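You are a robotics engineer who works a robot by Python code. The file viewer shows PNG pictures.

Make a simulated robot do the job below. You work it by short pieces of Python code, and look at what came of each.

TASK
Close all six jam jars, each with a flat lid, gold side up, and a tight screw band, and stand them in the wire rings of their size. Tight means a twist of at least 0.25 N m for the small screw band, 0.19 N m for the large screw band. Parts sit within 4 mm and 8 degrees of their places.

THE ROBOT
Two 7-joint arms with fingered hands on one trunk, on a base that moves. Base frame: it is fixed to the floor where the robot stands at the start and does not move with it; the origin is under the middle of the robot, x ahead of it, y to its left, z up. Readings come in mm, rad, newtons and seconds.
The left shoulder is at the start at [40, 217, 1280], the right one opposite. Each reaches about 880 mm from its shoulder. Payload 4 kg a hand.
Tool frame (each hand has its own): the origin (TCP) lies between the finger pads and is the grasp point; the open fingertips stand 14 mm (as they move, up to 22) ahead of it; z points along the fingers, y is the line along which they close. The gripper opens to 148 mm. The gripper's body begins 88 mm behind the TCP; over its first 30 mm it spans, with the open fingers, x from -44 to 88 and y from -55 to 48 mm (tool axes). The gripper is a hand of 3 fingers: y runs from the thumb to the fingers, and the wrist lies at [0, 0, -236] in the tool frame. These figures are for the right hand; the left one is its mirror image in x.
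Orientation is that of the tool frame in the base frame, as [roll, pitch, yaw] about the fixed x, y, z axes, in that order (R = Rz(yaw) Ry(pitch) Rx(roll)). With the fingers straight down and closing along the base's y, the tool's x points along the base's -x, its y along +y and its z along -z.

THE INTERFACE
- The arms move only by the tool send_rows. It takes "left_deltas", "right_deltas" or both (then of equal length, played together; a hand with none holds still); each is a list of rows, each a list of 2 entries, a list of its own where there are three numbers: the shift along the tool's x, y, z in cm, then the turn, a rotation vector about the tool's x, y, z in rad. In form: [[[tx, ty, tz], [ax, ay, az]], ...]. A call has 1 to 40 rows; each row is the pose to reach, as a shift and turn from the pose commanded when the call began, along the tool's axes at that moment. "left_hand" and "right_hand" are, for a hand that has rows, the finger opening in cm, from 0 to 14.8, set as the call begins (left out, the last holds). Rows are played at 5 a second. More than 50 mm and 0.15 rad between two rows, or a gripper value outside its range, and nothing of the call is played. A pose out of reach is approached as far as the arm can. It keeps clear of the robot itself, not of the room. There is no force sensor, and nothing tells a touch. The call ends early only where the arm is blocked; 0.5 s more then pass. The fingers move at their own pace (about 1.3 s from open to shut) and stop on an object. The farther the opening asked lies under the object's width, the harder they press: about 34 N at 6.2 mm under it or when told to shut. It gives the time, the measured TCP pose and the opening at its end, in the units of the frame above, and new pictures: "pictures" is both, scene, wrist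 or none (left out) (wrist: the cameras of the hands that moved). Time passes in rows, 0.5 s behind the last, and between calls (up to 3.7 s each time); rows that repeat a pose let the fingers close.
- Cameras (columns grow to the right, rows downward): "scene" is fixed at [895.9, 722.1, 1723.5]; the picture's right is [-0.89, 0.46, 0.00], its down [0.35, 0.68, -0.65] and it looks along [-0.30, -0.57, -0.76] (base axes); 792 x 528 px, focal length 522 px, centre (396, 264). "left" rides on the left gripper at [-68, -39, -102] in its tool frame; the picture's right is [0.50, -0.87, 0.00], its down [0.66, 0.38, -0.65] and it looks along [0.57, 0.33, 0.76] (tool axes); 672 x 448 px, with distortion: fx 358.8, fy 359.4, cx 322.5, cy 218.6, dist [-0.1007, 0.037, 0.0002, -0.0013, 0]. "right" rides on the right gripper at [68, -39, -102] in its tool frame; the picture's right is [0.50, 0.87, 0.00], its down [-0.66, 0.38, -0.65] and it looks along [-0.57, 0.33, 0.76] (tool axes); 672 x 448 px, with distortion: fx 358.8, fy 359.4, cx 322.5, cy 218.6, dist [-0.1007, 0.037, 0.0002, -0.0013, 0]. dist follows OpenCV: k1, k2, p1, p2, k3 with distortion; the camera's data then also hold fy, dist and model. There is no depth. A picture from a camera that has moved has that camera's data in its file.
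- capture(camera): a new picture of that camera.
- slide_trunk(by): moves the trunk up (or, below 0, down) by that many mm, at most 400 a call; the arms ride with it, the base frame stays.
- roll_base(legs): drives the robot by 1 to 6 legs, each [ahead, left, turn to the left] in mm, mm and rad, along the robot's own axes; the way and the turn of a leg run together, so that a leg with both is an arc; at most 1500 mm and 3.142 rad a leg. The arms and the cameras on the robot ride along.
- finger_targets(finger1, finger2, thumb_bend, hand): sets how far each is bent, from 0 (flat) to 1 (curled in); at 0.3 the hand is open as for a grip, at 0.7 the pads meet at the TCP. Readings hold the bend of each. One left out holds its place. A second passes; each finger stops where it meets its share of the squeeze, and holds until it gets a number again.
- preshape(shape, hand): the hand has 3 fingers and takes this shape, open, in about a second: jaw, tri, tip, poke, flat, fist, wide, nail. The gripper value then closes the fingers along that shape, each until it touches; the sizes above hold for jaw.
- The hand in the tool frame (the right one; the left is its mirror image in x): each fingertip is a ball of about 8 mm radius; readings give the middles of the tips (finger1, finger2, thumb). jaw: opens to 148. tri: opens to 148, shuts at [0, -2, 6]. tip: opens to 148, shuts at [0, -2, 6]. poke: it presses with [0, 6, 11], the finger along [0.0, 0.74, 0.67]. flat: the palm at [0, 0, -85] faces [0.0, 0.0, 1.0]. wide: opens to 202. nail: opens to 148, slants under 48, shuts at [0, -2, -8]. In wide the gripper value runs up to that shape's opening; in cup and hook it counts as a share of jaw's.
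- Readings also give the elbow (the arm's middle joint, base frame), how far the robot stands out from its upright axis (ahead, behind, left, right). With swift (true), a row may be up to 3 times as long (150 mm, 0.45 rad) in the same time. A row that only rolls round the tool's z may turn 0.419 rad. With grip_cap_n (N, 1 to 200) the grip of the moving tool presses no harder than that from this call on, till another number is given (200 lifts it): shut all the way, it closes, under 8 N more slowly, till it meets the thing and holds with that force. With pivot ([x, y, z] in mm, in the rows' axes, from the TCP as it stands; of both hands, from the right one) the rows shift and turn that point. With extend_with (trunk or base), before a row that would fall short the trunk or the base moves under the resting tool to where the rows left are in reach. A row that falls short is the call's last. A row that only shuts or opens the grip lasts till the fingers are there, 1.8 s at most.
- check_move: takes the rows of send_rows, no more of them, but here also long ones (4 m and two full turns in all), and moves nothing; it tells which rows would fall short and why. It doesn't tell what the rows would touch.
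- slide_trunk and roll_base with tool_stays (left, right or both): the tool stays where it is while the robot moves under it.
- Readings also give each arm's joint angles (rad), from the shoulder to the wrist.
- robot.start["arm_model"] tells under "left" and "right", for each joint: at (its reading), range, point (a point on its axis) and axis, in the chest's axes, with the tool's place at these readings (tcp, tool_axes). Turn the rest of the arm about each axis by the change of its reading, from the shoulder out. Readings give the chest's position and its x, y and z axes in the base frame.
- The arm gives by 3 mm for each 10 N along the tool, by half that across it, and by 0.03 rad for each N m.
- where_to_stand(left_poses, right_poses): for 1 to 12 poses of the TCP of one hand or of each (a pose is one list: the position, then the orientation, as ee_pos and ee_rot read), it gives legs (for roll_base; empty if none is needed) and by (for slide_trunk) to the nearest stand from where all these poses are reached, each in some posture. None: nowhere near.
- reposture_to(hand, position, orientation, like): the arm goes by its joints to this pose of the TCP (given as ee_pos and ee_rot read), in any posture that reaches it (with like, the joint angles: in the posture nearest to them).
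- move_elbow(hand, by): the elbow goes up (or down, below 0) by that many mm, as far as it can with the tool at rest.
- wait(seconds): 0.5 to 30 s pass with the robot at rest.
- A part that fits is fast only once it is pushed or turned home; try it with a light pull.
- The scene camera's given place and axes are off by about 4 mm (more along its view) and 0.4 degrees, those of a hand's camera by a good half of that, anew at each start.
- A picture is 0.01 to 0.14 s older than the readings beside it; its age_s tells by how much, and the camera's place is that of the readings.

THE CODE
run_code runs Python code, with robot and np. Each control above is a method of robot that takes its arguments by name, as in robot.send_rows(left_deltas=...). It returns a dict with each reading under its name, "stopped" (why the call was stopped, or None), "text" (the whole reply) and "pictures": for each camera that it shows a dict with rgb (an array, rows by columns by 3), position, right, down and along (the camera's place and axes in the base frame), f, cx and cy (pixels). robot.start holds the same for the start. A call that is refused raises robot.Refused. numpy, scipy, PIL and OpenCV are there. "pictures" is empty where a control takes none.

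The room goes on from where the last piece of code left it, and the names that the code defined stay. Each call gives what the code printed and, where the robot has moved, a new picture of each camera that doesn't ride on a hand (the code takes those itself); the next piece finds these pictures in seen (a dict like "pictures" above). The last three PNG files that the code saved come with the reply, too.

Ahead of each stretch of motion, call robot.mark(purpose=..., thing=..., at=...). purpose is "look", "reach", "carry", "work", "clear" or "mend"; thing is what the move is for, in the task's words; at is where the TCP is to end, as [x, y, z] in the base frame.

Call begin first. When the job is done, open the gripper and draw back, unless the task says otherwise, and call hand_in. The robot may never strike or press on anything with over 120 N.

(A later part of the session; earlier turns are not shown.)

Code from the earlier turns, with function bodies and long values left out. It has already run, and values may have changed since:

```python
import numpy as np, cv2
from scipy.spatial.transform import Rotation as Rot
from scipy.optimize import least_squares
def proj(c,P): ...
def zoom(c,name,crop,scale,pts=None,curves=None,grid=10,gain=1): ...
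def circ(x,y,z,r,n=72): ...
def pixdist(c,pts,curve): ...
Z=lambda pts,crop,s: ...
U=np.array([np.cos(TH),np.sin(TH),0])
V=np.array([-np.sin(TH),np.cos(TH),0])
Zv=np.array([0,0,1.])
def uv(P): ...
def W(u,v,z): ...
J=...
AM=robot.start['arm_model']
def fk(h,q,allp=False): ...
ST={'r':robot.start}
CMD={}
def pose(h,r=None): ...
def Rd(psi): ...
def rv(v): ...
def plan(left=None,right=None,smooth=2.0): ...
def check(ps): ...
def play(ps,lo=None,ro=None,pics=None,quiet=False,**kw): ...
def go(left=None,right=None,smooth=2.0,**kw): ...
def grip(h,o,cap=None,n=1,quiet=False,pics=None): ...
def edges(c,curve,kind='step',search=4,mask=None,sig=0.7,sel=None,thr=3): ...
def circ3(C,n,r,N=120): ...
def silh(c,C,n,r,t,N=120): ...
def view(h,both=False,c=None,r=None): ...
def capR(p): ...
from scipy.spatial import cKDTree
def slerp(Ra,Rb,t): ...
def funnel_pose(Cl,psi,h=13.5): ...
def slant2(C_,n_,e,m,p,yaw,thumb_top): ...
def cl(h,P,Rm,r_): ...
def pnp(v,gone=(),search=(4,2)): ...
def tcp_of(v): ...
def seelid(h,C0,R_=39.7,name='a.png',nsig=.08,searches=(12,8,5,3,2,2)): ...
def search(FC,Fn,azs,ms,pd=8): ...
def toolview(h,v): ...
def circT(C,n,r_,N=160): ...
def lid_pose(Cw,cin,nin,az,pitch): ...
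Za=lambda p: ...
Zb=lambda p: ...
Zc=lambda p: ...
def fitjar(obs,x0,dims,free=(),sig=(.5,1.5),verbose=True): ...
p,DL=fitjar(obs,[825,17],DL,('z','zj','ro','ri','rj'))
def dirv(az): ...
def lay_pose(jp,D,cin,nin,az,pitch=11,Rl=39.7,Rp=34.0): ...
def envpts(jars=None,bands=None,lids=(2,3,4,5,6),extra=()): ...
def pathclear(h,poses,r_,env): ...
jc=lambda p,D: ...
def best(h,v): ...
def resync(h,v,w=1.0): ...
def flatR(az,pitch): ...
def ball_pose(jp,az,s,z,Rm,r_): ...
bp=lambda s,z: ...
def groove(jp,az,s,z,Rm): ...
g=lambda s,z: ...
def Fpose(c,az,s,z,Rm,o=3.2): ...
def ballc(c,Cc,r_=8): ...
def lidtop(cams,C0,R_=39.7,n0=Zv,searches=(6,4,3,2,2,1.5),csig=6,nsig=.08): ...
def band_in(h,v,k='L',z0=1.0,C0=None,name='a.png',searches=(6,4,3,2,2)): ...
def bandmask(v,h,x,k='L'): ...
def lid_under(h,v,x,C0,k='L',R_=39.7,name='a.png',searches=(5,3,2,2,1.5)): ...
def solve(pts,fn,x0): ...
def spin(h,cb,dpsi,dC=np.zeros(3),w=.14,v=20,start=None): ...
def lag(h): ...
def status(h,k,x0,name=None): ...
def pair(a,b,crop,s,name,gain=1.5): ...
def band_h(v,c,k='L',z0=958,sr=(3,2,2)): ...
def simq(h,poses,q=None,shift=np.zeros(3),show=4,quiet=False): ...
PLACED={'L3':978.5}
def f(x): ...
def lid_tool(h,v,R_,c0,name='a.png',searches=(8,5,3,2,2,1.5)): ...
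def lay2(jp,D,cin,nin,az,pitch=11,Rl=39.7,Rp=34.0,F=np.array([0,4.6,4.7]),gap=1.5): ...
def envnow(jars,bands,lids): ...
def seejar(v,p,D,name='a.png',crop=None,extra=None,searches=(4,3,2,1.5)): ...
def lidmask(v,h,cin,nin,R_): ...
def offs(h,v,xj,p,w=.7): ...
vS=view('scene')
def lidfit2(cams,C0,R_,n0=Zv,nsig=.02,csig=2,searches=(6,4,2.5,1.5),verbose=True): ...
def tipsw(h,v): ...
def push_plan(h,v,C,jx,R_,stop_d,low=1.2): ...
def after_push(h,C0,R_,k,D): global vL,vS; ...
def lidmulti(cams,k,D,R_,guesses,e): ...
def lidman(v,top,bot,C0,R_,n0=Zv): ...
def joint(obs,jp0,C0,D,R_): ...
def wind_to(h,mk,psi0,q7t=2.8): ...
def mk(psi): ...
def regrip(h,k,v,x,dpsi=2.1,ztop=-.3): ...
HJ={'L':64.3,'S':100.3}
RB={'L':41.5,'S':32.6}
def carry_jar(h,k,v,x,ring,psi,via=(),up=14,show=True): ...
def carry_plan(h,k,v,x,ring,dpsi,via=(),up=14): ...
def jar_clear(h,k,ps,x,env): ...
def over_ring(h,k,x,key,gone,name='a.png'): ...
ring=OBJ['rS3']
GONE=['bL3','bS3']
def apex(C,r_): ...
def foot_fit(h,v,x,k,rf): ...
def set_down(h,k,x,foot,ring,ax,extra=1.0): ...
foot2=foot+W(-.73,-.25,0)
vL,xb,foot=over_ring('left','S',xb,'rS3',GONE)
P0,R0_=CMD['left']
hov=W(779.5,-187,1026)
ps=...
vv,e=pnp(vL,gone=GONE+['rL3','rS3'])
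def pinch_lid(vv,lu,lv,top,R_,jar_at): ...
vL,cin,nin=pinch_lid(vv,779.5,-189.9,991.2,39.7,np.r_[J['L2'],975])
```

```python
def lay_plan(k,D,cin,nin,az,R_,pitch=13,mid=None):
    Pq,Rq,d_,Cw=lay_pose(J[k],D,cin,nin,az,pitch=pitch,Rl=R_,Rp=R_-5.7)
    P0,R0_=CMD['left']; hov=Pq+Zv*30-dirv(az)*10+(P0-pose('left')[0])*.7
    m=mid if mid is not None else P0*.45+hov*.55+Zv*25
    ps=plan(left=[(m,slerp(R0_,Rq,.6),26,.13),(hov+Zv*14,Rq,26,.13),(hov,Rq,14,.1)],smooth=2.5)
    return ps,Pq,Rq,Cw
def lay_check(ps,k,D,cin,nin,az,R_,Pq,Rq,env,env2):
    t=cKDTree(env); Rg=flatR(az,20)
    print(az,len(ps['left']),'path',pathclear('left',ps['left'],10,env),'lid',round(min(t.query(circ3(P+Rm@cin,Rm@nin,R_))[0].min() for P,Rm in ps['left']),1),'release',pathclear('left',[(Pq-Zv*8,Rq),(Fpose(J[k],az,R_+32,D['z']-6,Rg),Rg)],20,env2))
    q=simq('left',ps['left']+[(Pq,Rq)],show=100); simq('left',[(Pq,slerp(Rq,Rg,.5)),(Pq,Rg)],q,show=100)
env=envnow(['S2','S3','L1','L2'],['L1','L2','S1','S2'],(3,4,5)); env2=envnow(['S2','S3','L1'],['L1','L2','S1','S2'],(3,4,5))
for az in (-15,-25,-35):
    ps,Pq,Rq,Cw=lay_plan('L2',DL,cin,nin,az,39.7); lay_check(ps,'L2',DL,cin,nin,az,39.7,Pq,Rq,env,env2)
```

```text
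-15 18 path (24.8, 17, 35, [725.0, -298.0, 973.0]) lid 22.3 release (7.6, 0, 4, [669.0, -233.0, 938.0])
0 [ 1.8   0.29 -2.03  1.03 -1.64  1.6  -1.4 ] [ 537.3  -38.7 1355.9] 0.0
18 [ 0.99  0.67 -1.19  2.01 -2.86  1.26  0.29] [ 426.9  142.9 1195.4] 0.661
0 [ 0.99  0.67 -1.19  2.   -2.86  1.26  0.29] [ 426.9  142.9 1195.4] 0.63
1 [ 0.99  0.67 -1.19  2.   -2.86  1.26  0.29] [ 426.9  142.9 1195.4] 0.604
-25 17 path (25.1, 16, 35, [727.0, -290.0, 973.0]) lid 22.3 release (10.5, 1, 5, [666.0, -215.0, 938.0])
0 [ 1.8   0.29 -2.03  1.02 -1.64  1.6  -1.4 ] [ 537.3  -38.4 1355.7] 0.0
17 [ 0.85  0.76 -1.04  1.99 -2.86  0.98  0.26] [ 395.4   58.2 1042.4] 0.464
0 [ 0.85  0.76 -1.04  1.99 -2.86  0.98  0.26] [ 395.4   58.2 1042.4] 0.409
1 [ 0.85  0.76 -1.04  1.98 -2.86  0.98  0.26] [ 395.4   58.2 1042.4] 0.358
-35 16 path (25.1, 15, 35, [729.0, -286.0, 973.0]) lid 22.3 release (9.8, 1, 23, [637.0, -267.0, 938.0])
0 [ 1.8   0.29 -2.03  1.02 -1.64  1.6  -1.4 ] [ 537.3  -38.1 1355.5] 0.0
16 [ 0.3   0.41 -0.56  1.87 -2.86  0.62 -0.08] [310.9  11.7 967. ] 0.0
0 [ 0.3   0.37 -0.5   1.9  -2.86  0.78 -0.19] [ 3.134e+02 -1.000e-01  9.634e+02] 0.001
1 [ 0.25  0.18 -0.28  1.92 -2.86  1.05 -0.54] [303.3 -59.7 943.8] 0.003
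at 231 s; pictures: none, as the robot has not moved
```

```python
def armsim(h,poses,q=None):
    r=ST['r']; q=np.array(q if q is not None else r[h+'_joint angles'],float); Ch=np.array(r['chest axes']).T; c0=np.array(r['chest position']); rg=np.array(AM[h]['range']); Q=[];E=[];PT=[]
    for P,Rm in poses:
        Pt=Ch.T@(P-c0);Rt=Ch.T@Rm
        for it in range(25):
            p,T,pts,axs=fk(h,q,True); e=np.r_[(Pt-p)/300,Rot.from_matrix(Rt@T.T).as_rotvec()]
            if np.linalg.norm(e)<2e-3:break
            Jm=np.r_[np.cross(axs,p-pts).T/300,axs.T]
            q=np.clip(q+np.clip(Jm.T@np.linalg.solve(Jm@Jm.T+1e-3*np.eye(6),e),-.2,.2),rg[:,0],rg[:,1])
        Q.append(q.copy());E.append(np.linalg.norm(e));PT.append((Ch@pts[3]+c0,P-Rm[:,2]*236))
    return np.array(Q),np.array(E),PT
def armclear(PT,env):
    t=cKDTree(env); return round(min(t.query(np.linspace(a,b,12))[0].min() for a,b in PT)-48,1)
def lay_path(k,D,cin,nin,az,R_,azm,pm,pitch=13,f=.55,lift=25):
    Pq,Rq,d_,Cw=lay_pose(J[k],D,cin,nin,az,pitch=pitch,Rl=R_,Rp=R_-5.7)
    P0,R0_=CMD['left']; hov=Pq+Zv*30-dirv(az)*10+(P0-pose('left')[0])*.7
    ps=plan(left=[(P0*(1-f)+hov*f+Zv*lift,flatR(azm,pm),26,.13),(hov+Zv*14,Rq,26,.13),(hov,Rq,14,.1)],smooth=3)
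    return ps,Pq,Rq,Cw
for az in (-35,-40):
  for azm,pm in ((-50,35),(-55,25),(-60,35),(-60,22),(-70,30)):
    ps,Pq,Rq,Cw=lay_path('L2',DL,cin,nin,az,39.7,azm,pm); Rg=flatR(az,20)
    full=ps['left']+[(Pq+Zv*15,Rq),(Pq,Rq),(Pq-Zv*8,Rq),(Pq-dirv(az)*12-Zv*8,slerp(Rq,Rg,.5)),(Pq-dirv(az)*24,Rg),(Pq,Rg)]
    Q,E,PT=armsim('left',full); n=len(ps['left'])
    print(az,azm,pm,n,'err',round(E.max(),3),'min q6',Q[:,5].min().round(2),'q5 rng',Q[:,4].min().round(2),Q[:,4].max().round(2),'maxstep',abs(np.diff(Q,axis=0)).max().round(2),'at lay',Q[n+1].round(2),uv(PT[n+1][0]),'arm',armclear(PT,env),'hand',pathclear('left',ps['left'],10,env)[0],pathclear('left',full[n:],20,env2)[0])
```

```text
-35 -50 35 17 err 0.031 min q6 0.57 q5 rng -2.86 -1.62 maxstep 0.42 at lay [ 0.28  0.38 -0.51  1.88 -2.83  0.64 -0.16] [306.    2.6 961.6] arm 15.9 hand 25.1 10.5
-35 -55 25 17 err 0.032 min q6 0.38 q5 rng -2.86 -1.57 maxstep 0.48 at lay [ 0.28  0.38 -0.51  1.88 -2.83  0.64 -0.16] [306.2   2.9 961.8] arm 15.9 hand 25.1 10.5
-35 -60 35 17 err 0.032 min q6 0.43 q5 rng -2.86 -1.56 maxstep 0.45 at lay [ 0.28  0.38 -0.51  1.88 -2.83  0.64 -0.16] [306.2   2.9 961.7] arm 15.9 hand 25.1 10.5
-35 -60 22 18 err 0.032 min q6 0.28 q5 rng -2.86 -1.39 maxstep 0.71 at lay [ 0.28  0.38 -0.51  1.88 -2.83  0.64 -0.16] [306.2   2.9 961.8] arm 15.9 hand 25.1 10.5
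-35 -70 30 18 err 0.032 min q6 0.23 q5 rng -2.86 -1.28 maxstep 0.73 at lay [ 0.28  0.38 -0.51  1.88 -2.83  0.64 -0.16] [306.2   2.9 961.8] arm 15.9 hand 25.1 10.5
-40 -50 35 17 err 0.002 min q6 0.4 q5 rng -2.86 -1.62 maxstep 0.32 at lay [ 0.47  0.59 -0.82  1.83 -2.86  0.43  0.24] [ 346.9   67.9 1014.4] arm -3.2 hand 25.2 5.6
-40 -55 25 17 err 0.002 min q6 0.33 q5 rng -2.86 -1.57 maxstep 0.44 at lay [ 0.47  0.59 -0.82  1.83 -2.86  0.43  0.24] [ 346.9   67.9 1014.4] arm -3.2 hand 25.2 5.6
-40 -60 35 17 err 0.002 min q6 0.4 q5 rng -2.86 -1.55 maxstep 0.45 at lay [ 0.47  0.59 -0.82  1.83 -2.86  0.43  0.24] [ 346.9   67.9 1014.4] arm -3.2 hand 25.2 5.6
-40 -60 22 17 err 0.002 min q6 0.21 q5 rng -2.86 -1.38 maxstep 0.72 at lay [ 0.47  0.59 -0.82  1.83 -2.85  0.43  0.22] [ 346.1   67.  1013.4] arm -3.3 hand 25.2 5.6
-40 -70 30 18 err 0.002 min q6 0.27 q5 rng -2.86 -1.28 maxstep 0.65 at lay [ 0.47  0.59 -0.82  1.83 -2.86  0.43  0.24] [ 346.9   67.9 1014.4] arm -3.2 hand 25.2 5.6
at 231 s; pictures: none, as the robot has not moved
```

```python
for az,pitch in ((-30,13),(-33,15),(-36,15)):
    azm,pm=az-12,42
    ps,Pq,Rq,Cw=lay_path('L2',DL,cin,nin,az,39.7,azm,pm,pitch=pitch); Rg=flatR(az,20)
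    full=ps['left']+[(Pq+Zv*15,Rq),(Pq,Rq),(Pq-Zv*8,Rq),(Pq-dirv(az)*12-Zv*8,slerp(Rq,Rg,.5)),(Pq-dirv(az)*24,Rg),(Pq,Rg)]
    Q,E,PT=armsim('left',full); n=len(ps['left'])
    print(az,pitch,n,'err',np.round(E[-12:],2),'at lay',Q[n+1].round(2),uv(PT[n+1][0]),'arm',armclear(PT,env),'hand',pathclear('left',ps['left'],10,env)[0],pathclear('left',full[n:],20,env2)[0])
    check({'left':full})
# exact postures at the lay pose for several elbow places
def postures(h,P,Rm,q0):
    r=ST['r']; Ch=np.array(r['chest axes']).T; c0=np.array(r['chest position']); Pt=Ch.T@(P-c0);Rt=Ch.T@Rm; out=[]
    for ez in (960,1000,1040,1080):
        def f(q):
            p,T,pts,axs=fk(h,q,True); return np.r_[(Pt-p),300*Rot.from_matrix(Rt@T.T).as_rotvec(),((Ch@pts[3]+c0)[2]-ez)*.2]
        s=least_squares(f,q0); q0=s.x; p,T,pts,axs=fk(h,s.x,True); print(ez,s.x.round(2),uv(Ch@pts[3]+c0),round(s.cost,2)); out.append(s.x)
    return out
qs=postures('left',Pq,Rq,Q[n+1])
```

```text
-30 13 18 err [0.07 0.21 0.19 0.12 0.07 0.05 0.01 0.   0.   0.05 0.19 0.2 ] at lay [ 0.13 -0.02 -0.13  1.91 -2.83  0.92 -0.75] [ 263.5 -128.7  928. ] arm 23.0 hand 25.1 13.5
24 rows; left hand would fall short: row 13, 14, 15, 16, 17, 18, 19, 20, 21, 22, 23, 24 (row 13: joint 5 at its end (1 is at the shoulder); short by 4.0 mm and 0.035 rad; another posture of the arm reaches the last pose; with extend_with the robot looks for a place from which the rows are in reach)
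left fingertips at the last pose, as now bent (base frame): [[778.0, 30.0, 972.0], [777.0, 19.0, 972.0], [783.0, 24.0, 985.0]]
-33 15 17 err [0.   0.08 0.12 0.09 0.05 0.03 0.   0.   0.   0.01 0.08 0.09] at lay [ 0.2   0.18 -0.3   1.91 -2.83  0.87 -0.49] [286.6 -61.2 938.3] arm 26.1 hand 26.1 14.0
23 rows; left hand would fall short: row 13, 14, 15, 16, 17, 18, 19, 20, 21, 22, 23 (row 13: joint 5 at its end (1 is at the shoulder); short by 4.0 mm and 0.035 rad; another posture of the arm reaches the last pose; with extend_with the robot looks for a place from which the rows are in reach)
left fingertips at the last pose, as now bent (base frame): [[779.0, 32.0, 973.0], [777.0, 22.0, 973.0], [784.0, 26.0, 986.0]]
-36 15 17 err [0.   0.02 0.05 0.02 0.01 0.   0.   0.   0.   0.   0.01 0.01] at lay [ 0.32  0.42 -0.56  1.88 -2.84  0.68 -0.12] [317.4  15.7 971.3] arm 13.2 hand 26.1 11.6
23 rows; every row is in reach
left fingertips at the last pose, as now bent (base frame): [[780.0, 35.0, 973.0], [778.0, 24.0, 973.0], [785.0, 29.0, 986.0]]
960 [ 0.28  0.35 -0.47  1.88 -2.78  0.74 -0.28] [308.6  -4.4 960. ] 0.0
1000 [ 0.43  0.54 -0.76  1.88 -3.01  0.59  0.25] [ 340.    51.4 1000. ] 0.0
1040 [ 0.59  0.65 -1.03  1.88 -3.3   0.56  0.73] [ 369.8   81.8 1040. ] 0.0
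1080 [ 0.77  0.71 -1.3   1.88 -3.57  0.59  1.13] [ 398.8   97.7 1080. ] 0.0
at 231 s; pictures: scene
```

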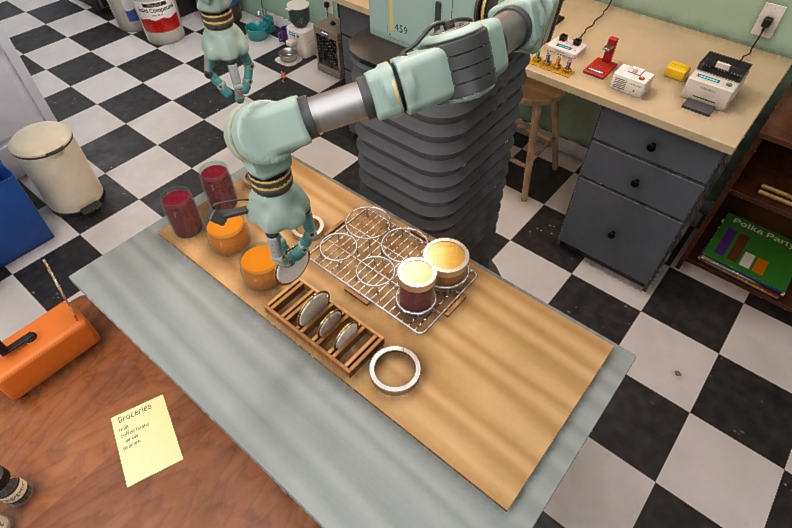

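```python
def solve_post(h,P,Rm,q0,ez):
    r=ST['r']; Ch=np.array(r['chest axes']).T; c0=np.array(r['chest position']); Pt=Ch.T@(P-c0);Rt=Ch.T@Rm
    def f(q):
        p,T,pts,axs=fk(h,q,True); return np.r_[(Pt-p),300*Rot.from_matrix(Rt@T.T).as_rotvec(),((Ch@pts[3]+c0)[2]-ez)*.2]
    s=least_squares(f,q0); return s.x,s.cost
def fkw(h,q):
    r=ST['r']; Ch=np.array(r['chest axes']).T; c0=np.array(r['chest position']); p,T,pts,axs=fk(h,q,True); return Ch@p+c0,Ch@T,Ch@pts[3]+c0
q0=np.array(ST['r']['left_joint angles']); print(q0,uv(pose('left')[0]))
for az in (-20,-30):
    Pq,Rq,d_,Cw=lay_pose(J['L2'],DL,cin,nin,az,pitch=13); hov=Pq+Zv*85-dirv(az)*10
    for ez in (1220,1300):
        q1,c=solve_post('left',hov,Rq,np.array([1.6,.6,-1.9,1.9,-1.3,-.8,-1.]),ez)
        path=[fkw('left',q0+(q1-q0)*t) for t in np.linspace(0,1,11)]; t=cKDTree(env)
        print(az,ez,q1.round(2),round(c,2),'lid clear',round(min(t.query(circ3(P+Rm@cin,Rm@nin,39.7))[0].min() for P,Rm,e in path),1),'hand',pathclear('left',[p[:2] for p in path],10,env)[0])
        print('   ',[uv(p[0]).round().tolist() for p in path[::2]])
        Rg=flatR(az,20); full=[(hov-Zv*s,Rq) for s in (20,40,60)]+[(Pq,Rq),(Pq-Zv*8,Rq),(Pq-dirv(az)*12-Zv*8,slerp(Rq,Rg,.5)),(Pq-dirv(az)*24,Rg),(Pq,Rg)]
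        Q,E,PT=armsim('left',full,q1); print('    lay',Q[3].round(2),'push',Q[-1].round(2),'arm',armclear(PT,env),'hand',pathclear('left',full[3:],20,env2)[0])
```

```text
[ 1.817  0.276 -2.044  1.019 -1.641  1.63  -1.419] [ 778.8 -185.  1074.9]
-20 1220 [ 1.4   0.56 -2.02  2.17  0.16 -1.56 -0.81] 0.0 lid clear 1.5 hand 43.6
    [[775.0, -186.0, 1080.0], [766.0, -297.0, 1034.0], [744.0, -386.0, 1045.0], [737.0, -409.0, 1076.0], [736.0, -364.0, 1081.0], [708.0, -283.0, 1063.0]]
    lay [ 1.26  0.5  -2.09  1.95 -0.05 -1.48 -0.72] push [ 1.33  0.5  -2.08  2.    0.13 -1.42 -0.79] arm 34.9 hand 8.6
-20 1300 [ 1.67  0.38 -2.4   2.17  0.25 -1.7  -0.38] 0.0 lid clear 2.1 hand 47.1
    [[775.0, -186.0, 1080.0], [772.0, -295.0, 1040.0], [751.0, -383.0, 1044.0], [741.0, -407.0, 1062.0], [736.0, -364.0, 1066.0], [708.0, -283.0, 1063.0]]
    lay [ 1.49  0.32 -2.45  1.95  0.11 -1.68 -0.31] push [ 1.58  0.31 -2.46  2.    0.21 -1.55 -0.36] arm 34.9 hand 8.6
-30 1220 [ 1.38  0.7  -1.97  2.13 -0.08 -1.14 -0.99] 0.0 lid clear 1.0 hand 34.7
    [[775.0, -186.0, 1080.0], [763.0, -272.0, 1031.0], [740.0, -345.0, 1030.0], [730.0, -372.0, 1056.0], [728.0, -343.0, 1072.0], [713.0, -273.0, 1063.0]]
    lay [ 1.21  0.63 -1.98  1.91 -0.32 -1.07 -0.88] push [ 1.3   0.62 -2.02  1.96 -0.09 -1.04 -0.98] arm 35.3 hand 13.5
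-30 1300 [ 1.68  0.53 -2.4   2.13 -0.1  -1.33 -0.54] 0.0 lid clear 1.2 hand 37.9
    [[775.0, -186.0, 1080.0], [775.0, -263.0, 1037.0], [756.0, -333.0, 1029.0], [740.0, -362.0, 1044.0], [731.0, -338.0, 1058.0], [713.0, -273.0, 1063.0]]
    lay [ 1.48  0.47 -2.41  1.91 -0.24 -1.33 -0.45] push [ 1.57  0.45 -2.44  1.96 -0.11 -1.22 -0.51] arm 35.3 hand 13.5
at 231 s; pictures: none, as the robot has not moved
```

```python
AZ=-37
ps,Pq,Rq,Cw=lay_path('L2',DL,cin,nin,AZ,39.7,AZ-12,42,pitch=15)
Q,E,PT=armsim('left',ps['left']+[(Pq+Zv*15,Rq),(Pq,Rq),(Pq-Zv*9,Rq)]); print(np.round(E.max(),3),armclear(PT,env)); check(ps)
r=play(ps)
vL=view('left','teal'); cin2,nin2=lid_tool('left',vL,39.7,cin,name=None,searches=(3,2,1.5))
cin=(cin+cin2)/2; nin=(nin+nin2)/2; nin/=np.linalg.norm(nin)
xj=seejar(vL,J['L2'],DL,extra=lidmask(vL,'left',cin,nin,39.7))
Pq,Rq,d_,Cw=lay_pose(J['L2'],DL,cin,nin,AZ,pitch=15)
Q,E,PT=armsim('left',[(Pq+Zv*15,Rq),(Pq,Rq),(Pq-Zv*9,Rq),(Pq-Zv*9-dirv(AZ)*26,Rq),(Pq,Rq)]); print(Q.round(2),np.round(E,3),armclear(PT,env))
```

```text
0.03 7.9
17 rows; every row is in reach
left fingertips at the last pose, as now bent (base frame): [[770.0, 39.0, 1004.0], [767.0, 29.0, 1004.0], [773.0, 33.0, 1017.0]]
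t 235.0 stopped None chest z 1283.5
  left uvz [ 717.4 -266.1 1008. ] z-axis [ 0.774 -0.582 -0.25 ] psi 0.889 open 3.2  err(uvz) [ 0.3 -1.  -0.9] rot(tool) [ 0.0003 -0.0009  0.0003]
     q [0.344, 0.461, -0.543, 1.991, -2.847, 0.789, -0.099] elbow [321.2  30.7 977.7] tips [[-5.2, 5.2, 5.6], [5.6, 4.8, 5.4], [-0.2, -9.3, 5.6]]
lid in tool [ 3.3 -2.9 33.1] [ 0.002 -0.998  0.055] 104 0.29
jar [ 767.1 -305.   969. ] shift [1.3 0.9 0. ] [36, 27]
[[ 0.34  0.44 -0.56  1.9  -2.79  0.67 -0.12]
 [ 0.33  0.43 -0.57  1.86 -2.77  0.62 -0.13]
 [ 0.32  0.43 -0.57  1.84 -2.76  0.59 -0.14]
 [ 0.26  0.48 -0.55  1.91 -2.75  0.59 -0.12]
 [ 0.33  0.43 -0.57  1.86 -2.77  0.62 -0.13]] [0.    0.001 0.001 0.    0.   ] 6.6
at 235 s; pictures: scene, a.png
```

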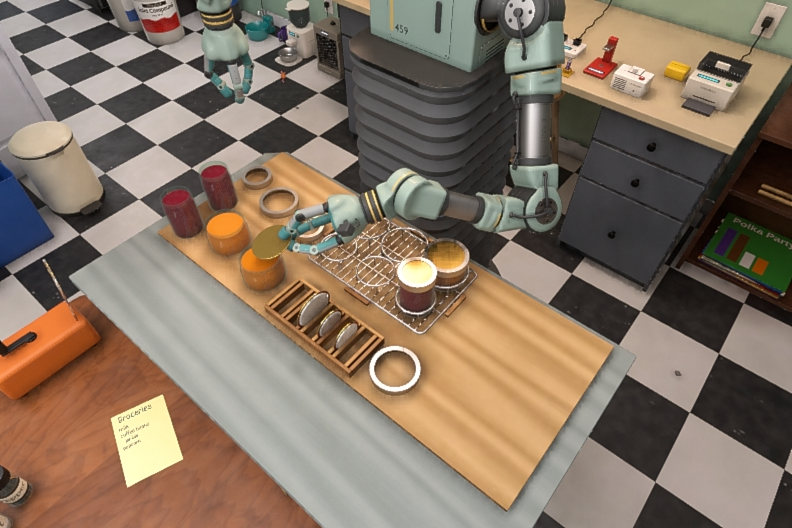

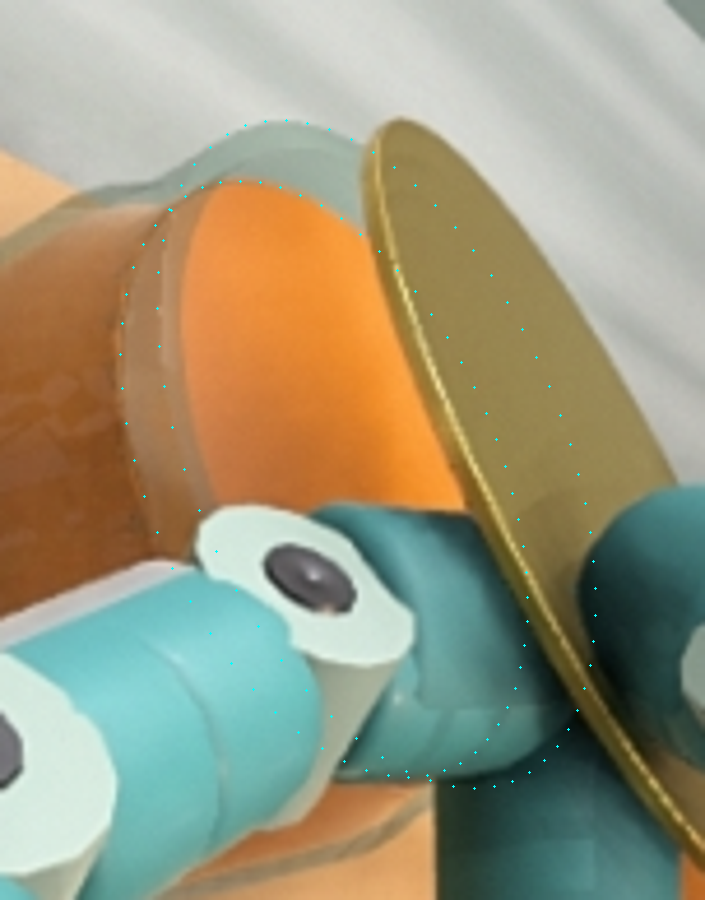

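```python
cin,nin=lid_tool('left',vL,39.7,cin2,name='b.png',searches=(5,3,2,1.5,1.5))
AZ=-35
Pq,Rq,d_,Cw=lay_pose(J['L2'],DL,cin,nin,AZ,pitch=16); print(uv(Pq),round(d_,1),uv(Cw),'hand pitch',np.degrees(np.arcsin(-Rq[2,2])).round(1))
Q,E,PT=armsim('left',[(Pq+Zv*15,Rq),(Pq,Rq),(Pq-Zv*10,Rq),(Pq-Zv*10-dirv(AZ)*26,Rq),(Pq,Rq)]); print(Q[:,4].round(2),np.round(E,3),armclear(PT,env),pathclear('left',[(Pq-Zv*10,Rq),(Pq-Zv*10-dirv(AZ)*26,Rq)],20,env2))
off=offs('left',vL,xj,J['L2']); print(uv(off),'cam',uv(tcp_of(vL)[0]),'read',uv(pose('left')[0]))
```

```text
lid in tool [ 2.9 -2.4 33.2] [-0.008 -0.999  0.039] 103 0.05
[ 725.2 -273.8  980.1] 18.8 [ 750.4 -295.1  974.5] hand pitch 13.7
[-2.86 -2.85 -2.83 -2.83 -2.84] [0.004 0.001 0.001 0.    0.   ] 16.0 (4.3, 1, 23, [639.0, -266.0, 938.0])
[-0.   0.8 -0.5] cam [ 718.2 -264.9 1010. ] read [ 717.4 -266.1 1008. ]
at 235 s; pictures: b.png
```

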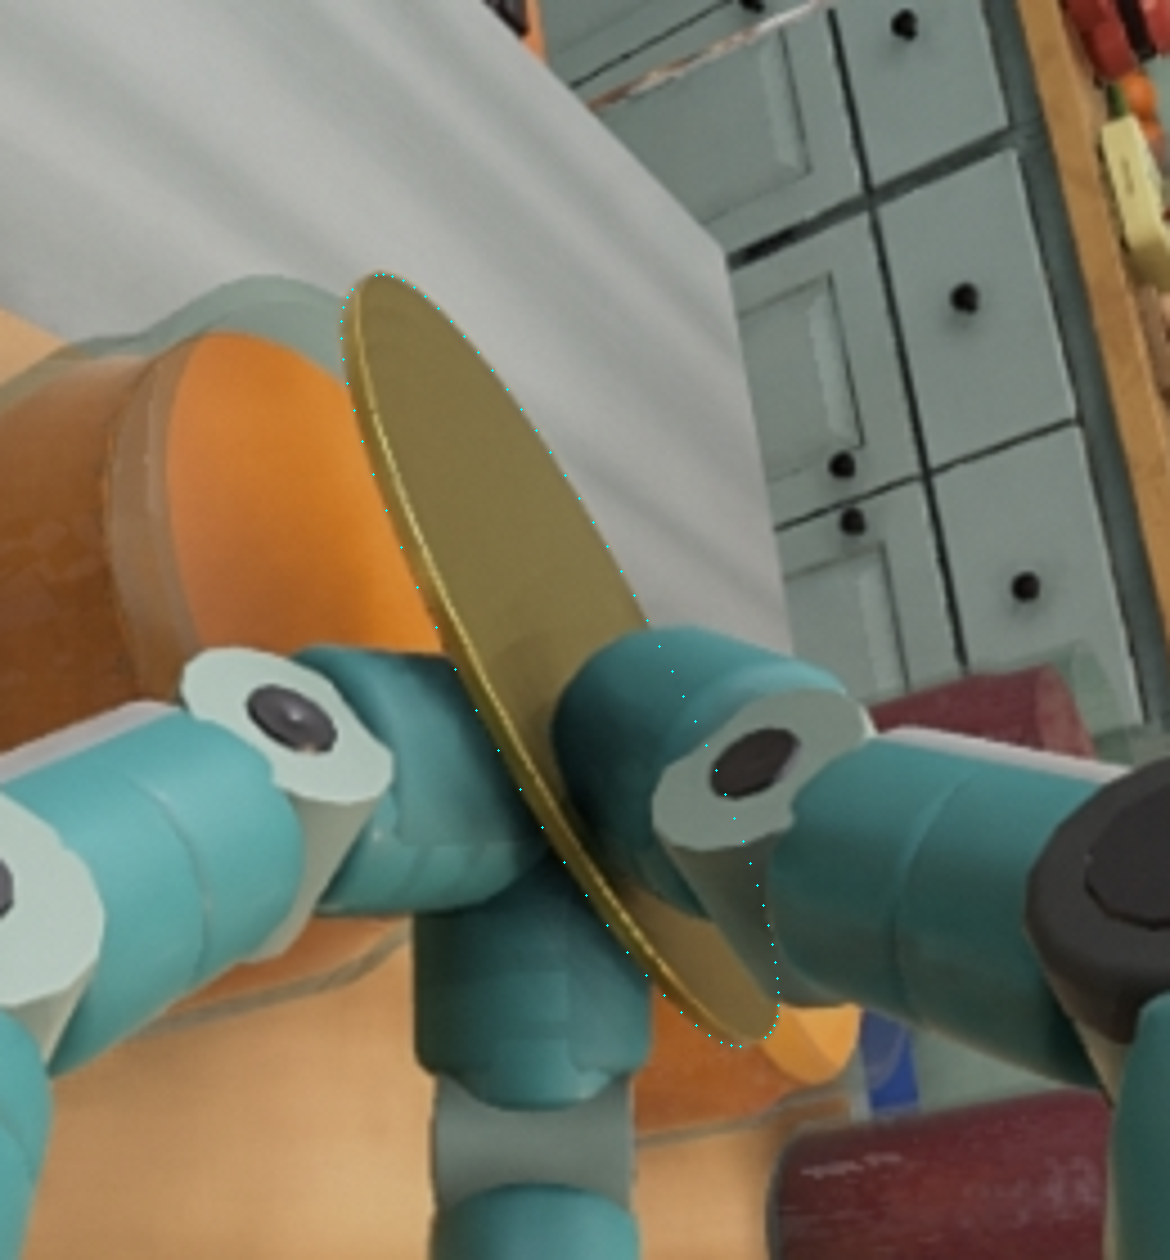

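```python
def do_lay(k,D,R_,AZ,Pq,Rq,Cw,off,sink,pitch_push):
    r=go(left=[(Pq+off+Zv*10-dirv(AZ)*1.5,Rq,9,.04),(Pq+off+Zv*.3,Rq,4,.1)],smooth=1.5,quiet=True)
    v=view('left','teal'); Pb=best('left',v)[0]; print('lay error',uv(Pb-Pq),'q5',ST['r']['left_joint angles'][4])
    P,Rm=tcp_of(v); zoom(v,'c.png',(170,20,420,280),4,curves=jc(J[k],D)[:2]+[silh(v,P+Rm@cin,Rm@nin,R_,1.8,60)],grid=0,gain=1.2)
    if np.linalg.norm(Pb-Pq)>3: return None
    P0=CMD['left'][0]; Rg=flatR(AZ,pitch_push); off=P0-Pb; Cl=Cw+(Pb-Pq)*[1,1,0]
    robot.mark(purpose='work',thing=('large' if R_>35 else 'small')+' flat lid on the jar',at=list(Fpose(J[k],AZ,R_+7,D['z']-3,Rg)))
    b1=Fpose(Cl,AZ,R_+11.5,D['z']-5,Rg)+off
    go(left=[('hold',.5),(P0-Zv*sink-dirv(AZ)*3,None,5,.1),(b1,Rg,7,.06)],smooth=1.0,lo=24,quiet=True)
    go(left=[(Fpose(Cl,AZ,R_+10,D['z']-.8,Rg,4)+off,Rg,4,.06),('hold',1.5)],smooth=1.0,lo=4.2,grip_cap_n=10)
    return Cl
def see_laid(k,D,R_,Cl):
    global vL,vS
    vL=view('left','teal'); vS=view('scene')
    C,n=lidfit2([vL],np.r_[Cl[:2],D['z']+5],R_,nsig=.01,searches=(8,6,4,2.5,1.5))
    m=np.zeros(vL['rgb'].shape[:2],np.uint8); cv2.fillConvexPoly(m,cv2.convexHull(np.round(proj(vL,np.r_[circ3(C,n,R_),circ3(C-2*n,n,R_)])).astype(np.int32)),1)
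    xj=seejar(vL,J[k],D,name=None,extra=cv2.dilate(m,np.ones((5,5),np.uint8)),searches=(3,2,1.5))
    T=tipsw('left',vL); print('tips',[uv(t).tolist() for t in T],'lid off',uv(C-np.r_[xj[:2],D['z']+xj[2]]),'cam-read',uv(tcp_of(vL)[0]-pose('left')[0]))
    zoom(vL,'a.png',(220,10,420,200),5.5,curves=[circ3(C,n,R_,60),circ3(C-1.8*n,n,R_,60),circ(*xj[:2],D['z']+xj[2],D['ro'],60),circ(*xj[:2],D['zj']+xj[2],D['rj'],60)],grid=0,gain=1.2)
    return C,n,xj
Cl=do_lay('L2',DL,39.7,AZ,Pq,Rq,Cw,off,9,14)
if Cl is not None: C5,n5,xj=see_laid('L2',DL,39.7,Cl)
```

```text
lay error [ 1.3 -1.3  2. ] q5 -2.852
t 240.3 stopped None chest z 1283.3
  left uvz [ 707.2 -264.5  973.6] z-axis [ 0.793 -0.559 -0.244] psi 0.949 open 3.8  err(uvz) [ 1.3 -1.3  1.3] rot(tool) [-0.0019  0.0028  0.0028]
     q [0.211, 0.363, -0.442, 1.953, -2.817, 0.733, -0.257] elbow [283.6   1.5 951.9] tips [[-9.3, 4.8, 6.4], [8.9, 5.3, 6.7], [0.2, -10.3, 6.0]]
lid top [ 751.2 -294.2  972.8] normal [0.3 0.4] [(50, 0.12), (2, 0.08)]
jar [ 765.6 -304.5  969.1] shift [-0.2  1.4  0.1] [10, 32]
tips [[716.0, -259.2, 967.1], [705.6, -274.1, 966.5], [713.2, -268.8, 981.8]] lid off [-14.4  10.3   3.7] cam-read [-0.7  0.6 -0.3]
at 240 s; pictures: scene, c.png, a.png
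```

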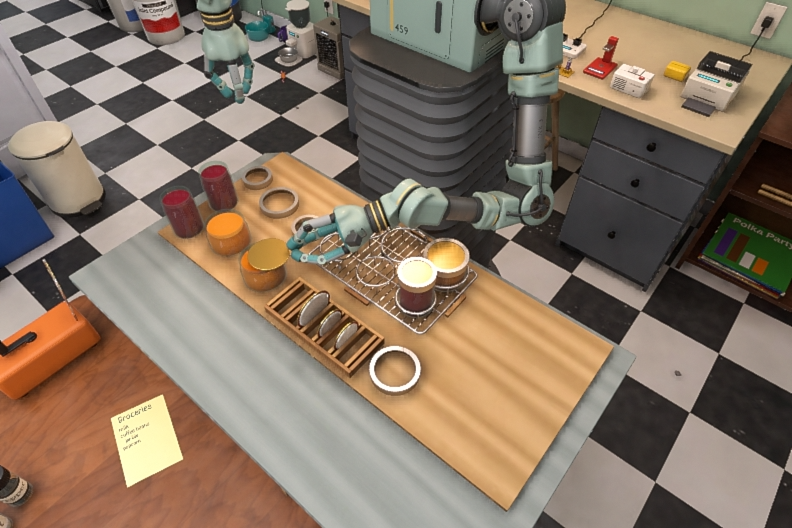

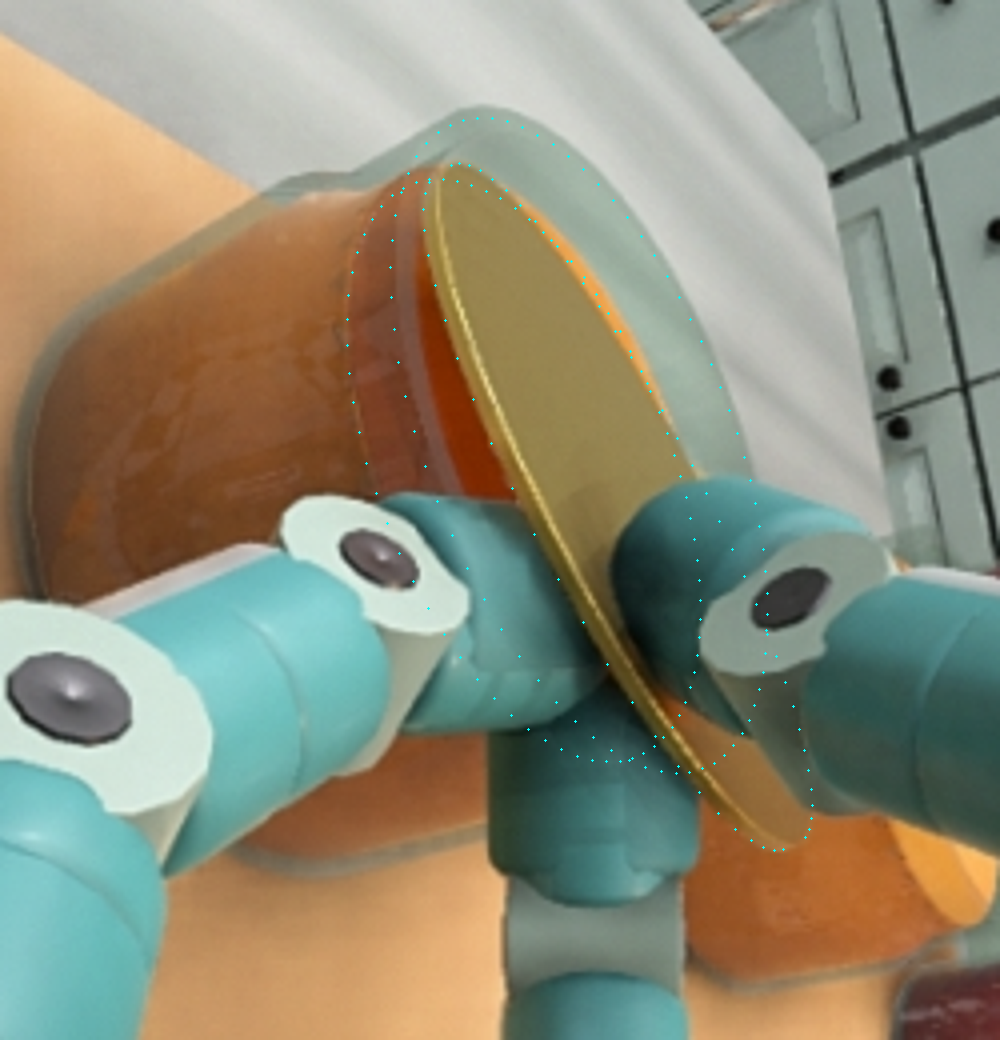

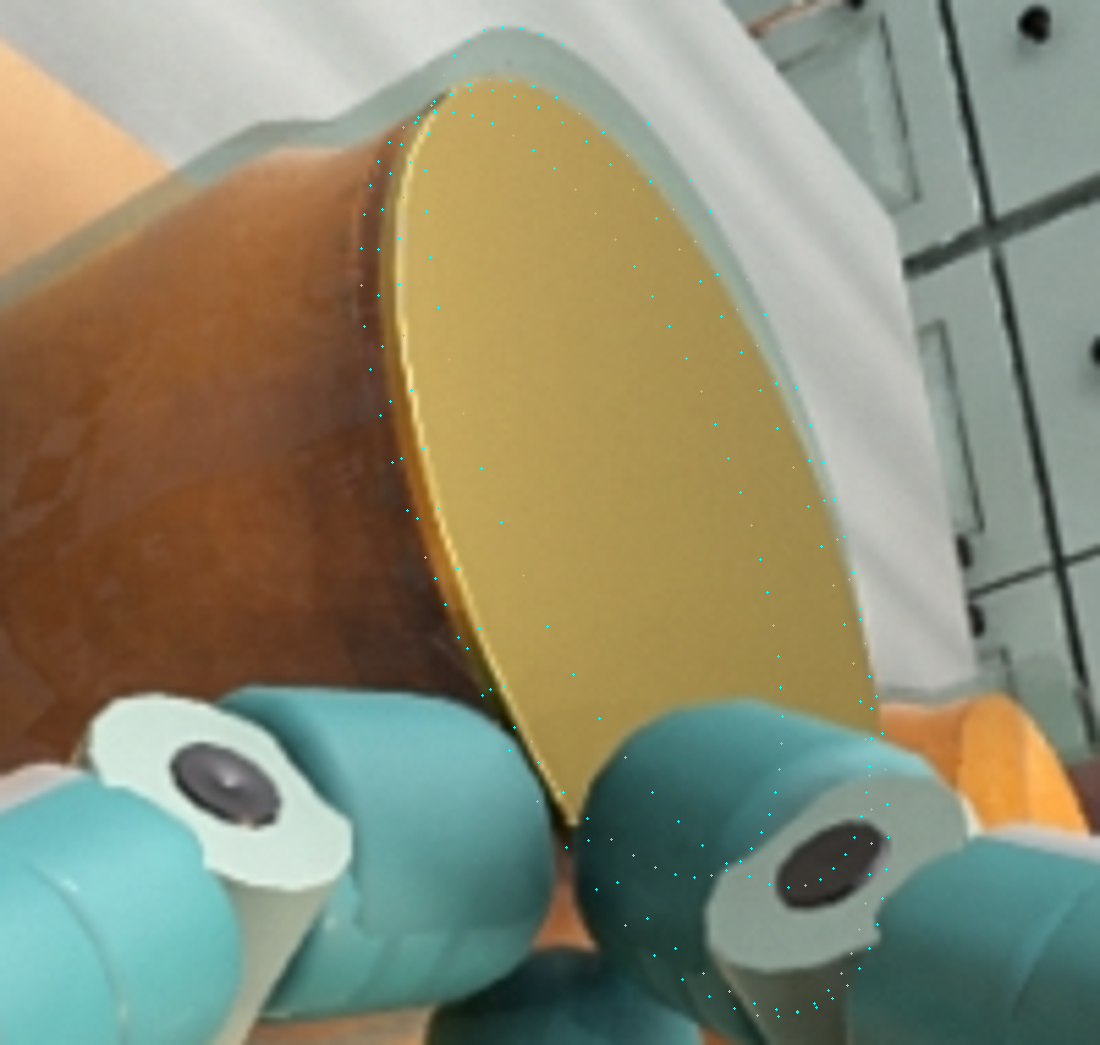

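```python
crop=(220,10)
top=Z([(440,100),(410,160),(398,240),(402,340),(420,450),(455,570),(500,690),(545,780),(572,822),(470,78),(510,76),(560,100),(640,170),(720,280),(790,405),(840,540),(868,650),(882,730)],crop,5.5)
bot=Z([(392,170),(381,260),(385,360),(403,470),(435,580),(478,680),(520,755),(560,830)],crop,5.5)
C5,n5=lidman(vL,top,bot,C5,39.7)
def lidfit3(v,C0,R_,n0=Zv,nsig=.02,csig=2.5,searches=(8,6,4,3,2,1.5)):
    """top face only: its far edge as a step, its near edge as the inner side of the bright line"""
    x=np.r_[C0,0,0]; xi=x.copy()
    def cs(x):
        n=n0+x[3]*U+x[4]*V; n=n/np.linalg.norm(n); return circ3(x[:3],n,R_,120),n
    for sr in searches:
        i,p,nn=edges(v,cs(x)[0],'step',sr,v['mask'],thr=4)
        def f(x):
            e=((proj(v,cs(x)[0][i])-p)*nn).sum(1)/(.15*sr); return np.r_[np.sign(e)*np.sqrt(np.log1p(e*e))*.5,x[3:]/nsig,(x[:3]-xi[:3])/csig]
        x=least_squares(f,x).x
    return x[:3],cs(x)[1]
C6,n6=lidfit2([vL],C5,39.7,nsig=.01,searches=(2.5,2,1.5))
C6,n6=lidfit2([vL,vS],C5,39.7,nsig=.01,searches=(2.5,2,1.5))
ee=-dirv(AZ); print('near edge top',uv(C5+39.7*(ee-(ee@n5)*n5)))
zoom(vS,'b.png',(230,225,310,300),12,curves=[circ3(C5,n5,39.7,40),circ(*J['L2'],DL['z'],DL['ro'],40),circ(*J['L2'],909,41.5,40)],grid=0)
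```

```text
lid top [ 751.8 -294.6  972.6] normal [-0.   0.7] rms 0.53
lid top [ 750.7 -293.7  973.1] normal [0.3 0.2] [(48, 0.1), (15, 0.07)]
lid top [ 751.7 -295.6  972.9] normal [ 1.1 -0.7] [(46, 0.14), (22, 0.11), (56, 0.43), (41, 0.11)]
near edge top [ 719.3 -271.8  972.4]
at 240 s; pictures: b.png
```

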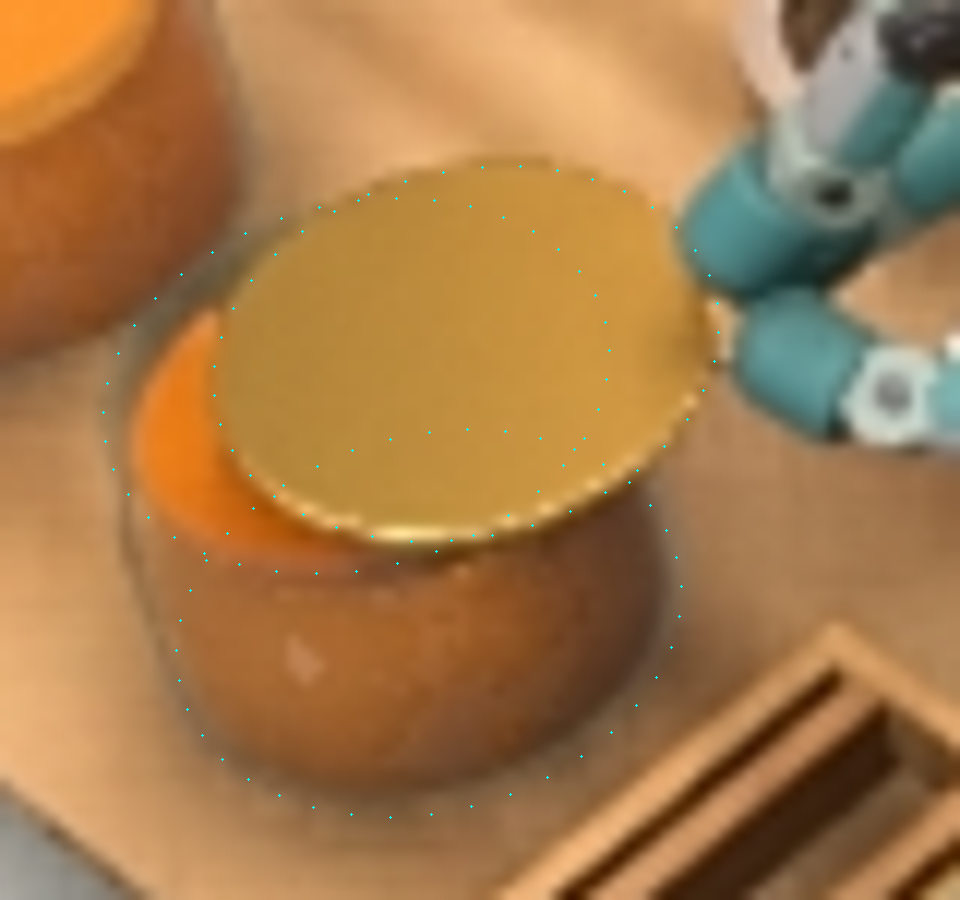

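```python
C5=W(751.5,-294.7,972.8); xj2=np.r_[(xj[:2]+J['L2'])/2+W(-.3,.3,0)[:2],0]
def push_plan(h,v,C,jx,R_,stop_d,low=1.3):
    T=tipsw(h,v); F=(T[0]+T[1])/2; e=np.r_[jx[:2]-C[:2],0]; d=np.linalg.norm(e); e/=d
    half=np.linalg.norm((T[0]-T[1])[:2])/2; dz=C[2]-(T[2][2]-7.8)
    up=C[2]-1.8-(F[2]+dz+.3); s=np.sqrt((R_+np.sqrt(64-up**2))**2-half**2)
    mid=(F+T[2])/2; lat=np.cross(Zv,e); dl=-((mid-C)@lat)*lat; ahead=(C-F)@e-s
    print('d %.1f push az %.1f side %.1f gap %.1f thumb below top %.1f'%(d,np.degrees(np.arctan2(e@V,e@U)),dl@lat,ahead,dz))
    P0,Rm=CMD[h]; a=P0+dl+e*ahead+Zv*dz
    return [(a+Zv*.5,Rm,2.5,.1),(a+e*1.5+Zv*.3,Rm,2.5,.1),(a+e*5-Zv*low,Rm,2.5,.1),(a+e*(d-stop_d)-Zv*low,Rm,2.5,.1)],e
wp,e=push_plan('left',vL,C5,xj2,39.7,7)
r=go(left=wp,smooth=1.0)
vL=view('left','teal'); vS=view('scene'); T=tipsw('left',vL); print([uv(t).tolist() for t in T])
zoom(vL,'a.png',(220,10,420,200),5.5,grid=0,gain=1.2)
```

```text
d 17.3 push az -36.3 side 1.6 gap 4.5 thumb below top -1.2
t 242.4 stopped None chest z 1283.3
  left uvz [ 718.9 -273.3  970.4] z-axis [ 0.793 -0.559 -0.244] psi 0.949 open 3.9  err(uvz) [ 0.2 -2.7  0.6] rot(tool) [-0.0019  0.0028  0.0028]
     q [0.244, 0.34, -0.456, 1.902, -2.808, 0.721, -0.267] elbow [299.1  -4.2 952.1] tips [[-9.3, 4.8, 6.4], [8.9, 5.3, 6.7], [0.2, -10.3, 6.0]]
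[[729.2, -266.6, 965.5], [718.9, -281.6, 964.9], [726.4, -276.3, 980.2]]
at 243 s; pictures: scene, a.png
```

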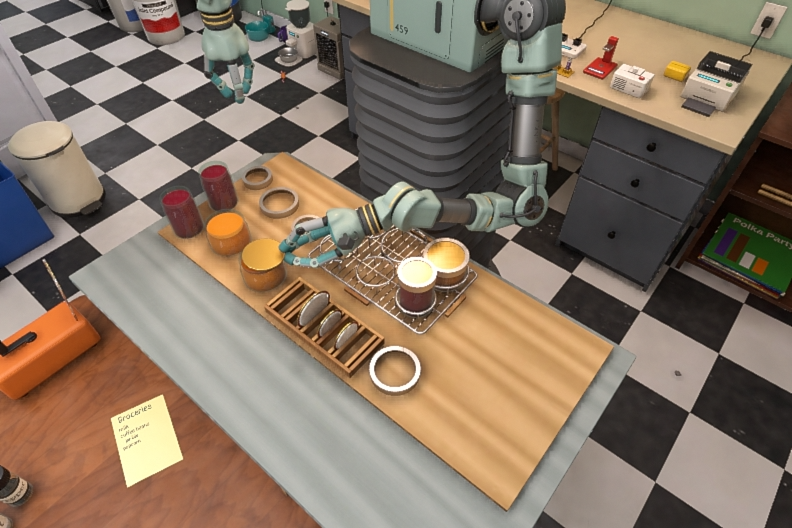

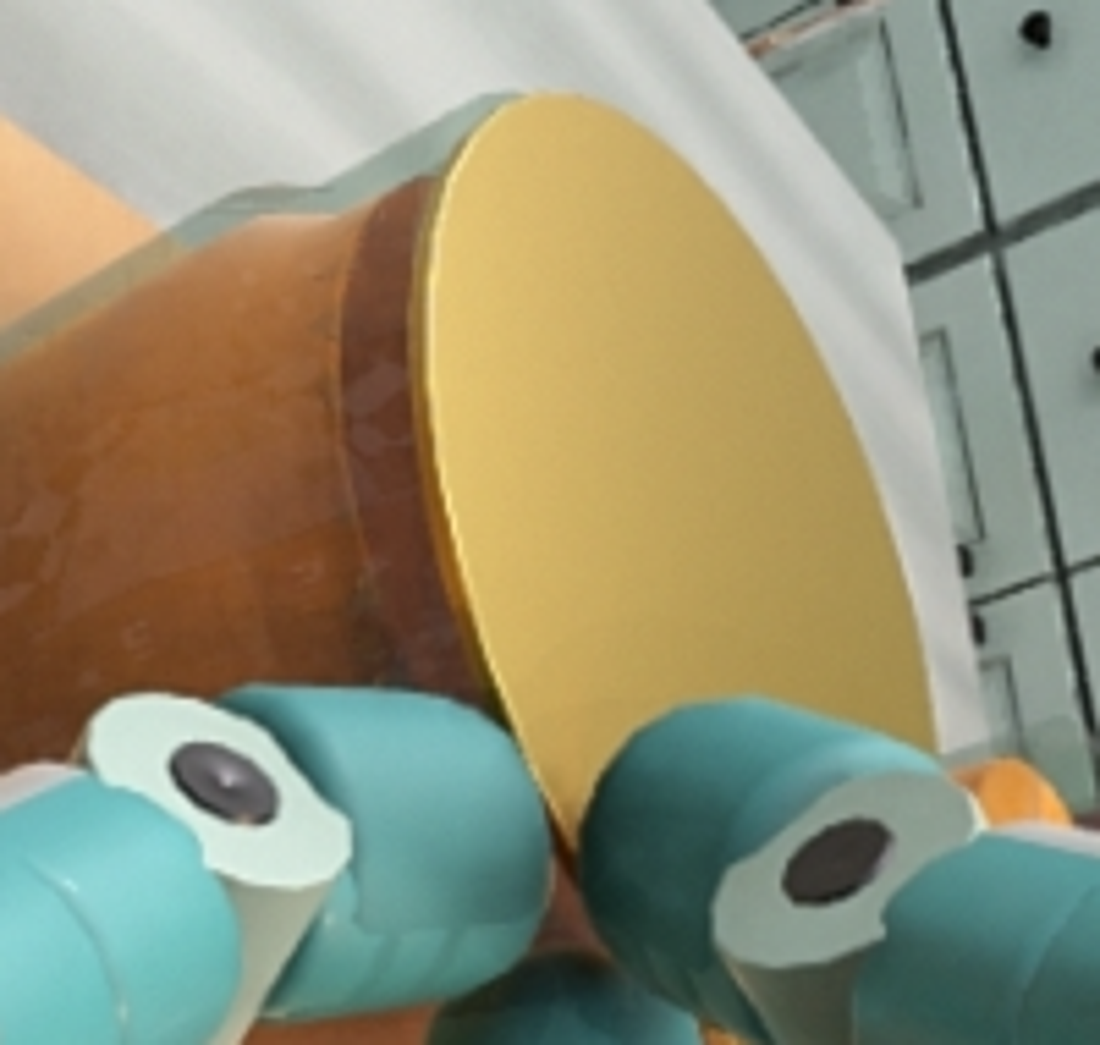

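```python
top=Z([(450,160),(434,240),(428,330),(435,440),(455,560),(490,680),(530,780),(575,850),(490,108),(550,92),(610,110),(690,170),(770,275),(840,400),(890,530),(922,650),(940,750)],crop,5.5)
bot=Z([(420,220),(412,320),(418,430),(438,550),(470,660),(560,850)],crop,5.5)
jm=Z([(390,192),(355,235),(340,310),(337,400),(347,490),(370,590)],crop,5.5); ro_=Z([(470,100),(510,92)],crop,5.5)
C7,n7=lidman(vL,top,bot,np.r_[xj2[:2],973.5]-e*7,39.7)
def jar_from(v,jm,ro_,p0,D,zs=.7):
    def f(x): return np.r_[pixdist(v,jm,circ(x[0],x[1],D['zj']+x[2],D['rj'],180))/.4,pixdist(v,ro_,circ(x[0],x[1],D['z']+x[2],D['ro'],180))/.4 if len(ro_) else [],(x[:2]-p0)/1.5,x[2]/zs]
    s=least_squares(f,np.r_[p0,0]); print('jar',uv(s.x)); return s.x
xj=jar_from(vL,jm,ro_,xj2[:2],DL)
F=(T[0]+T[1])/2; print('lid off',uv(C7[:2]-xj[:2]),'F to jar',np.linalg.norm(F[:2]-xj[:2]).round(1),'F to lid',np.linalg.norm(F[:2]-C7[:2]).round(1),'cam-read',uv(tcp_of(vL)[0]-pose('left')[0]))
C8,n8=lidfit2([vS],C7,39.7,n0=n7,nsig=.002,csig=3,searches=(2.5,2,1.5))
zoom(vS,'b.png',(230,225,310,300),12,curves=[circ3(C7,n7,39.7,40),circ(*J['L2'],DL['z'],DL['ro'],40)],grid=0)
```

```text
lid top [ 758.1 -298.8  976.2] normal [-4.  4.] rms 0.8
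jar [ 7.659e+02 -3.045e+02  5.000e-01]
lid off [-7.7  5.7] F to jar 51.7 F to lid 42.0 cam-read [0.8 1.9 1.3]
lid top [ 759.2 -301.4  975.3] normal [-4.  4.] [(55, 0.16), (41, 0.15)]
at 243 s; pictures: b.png
```

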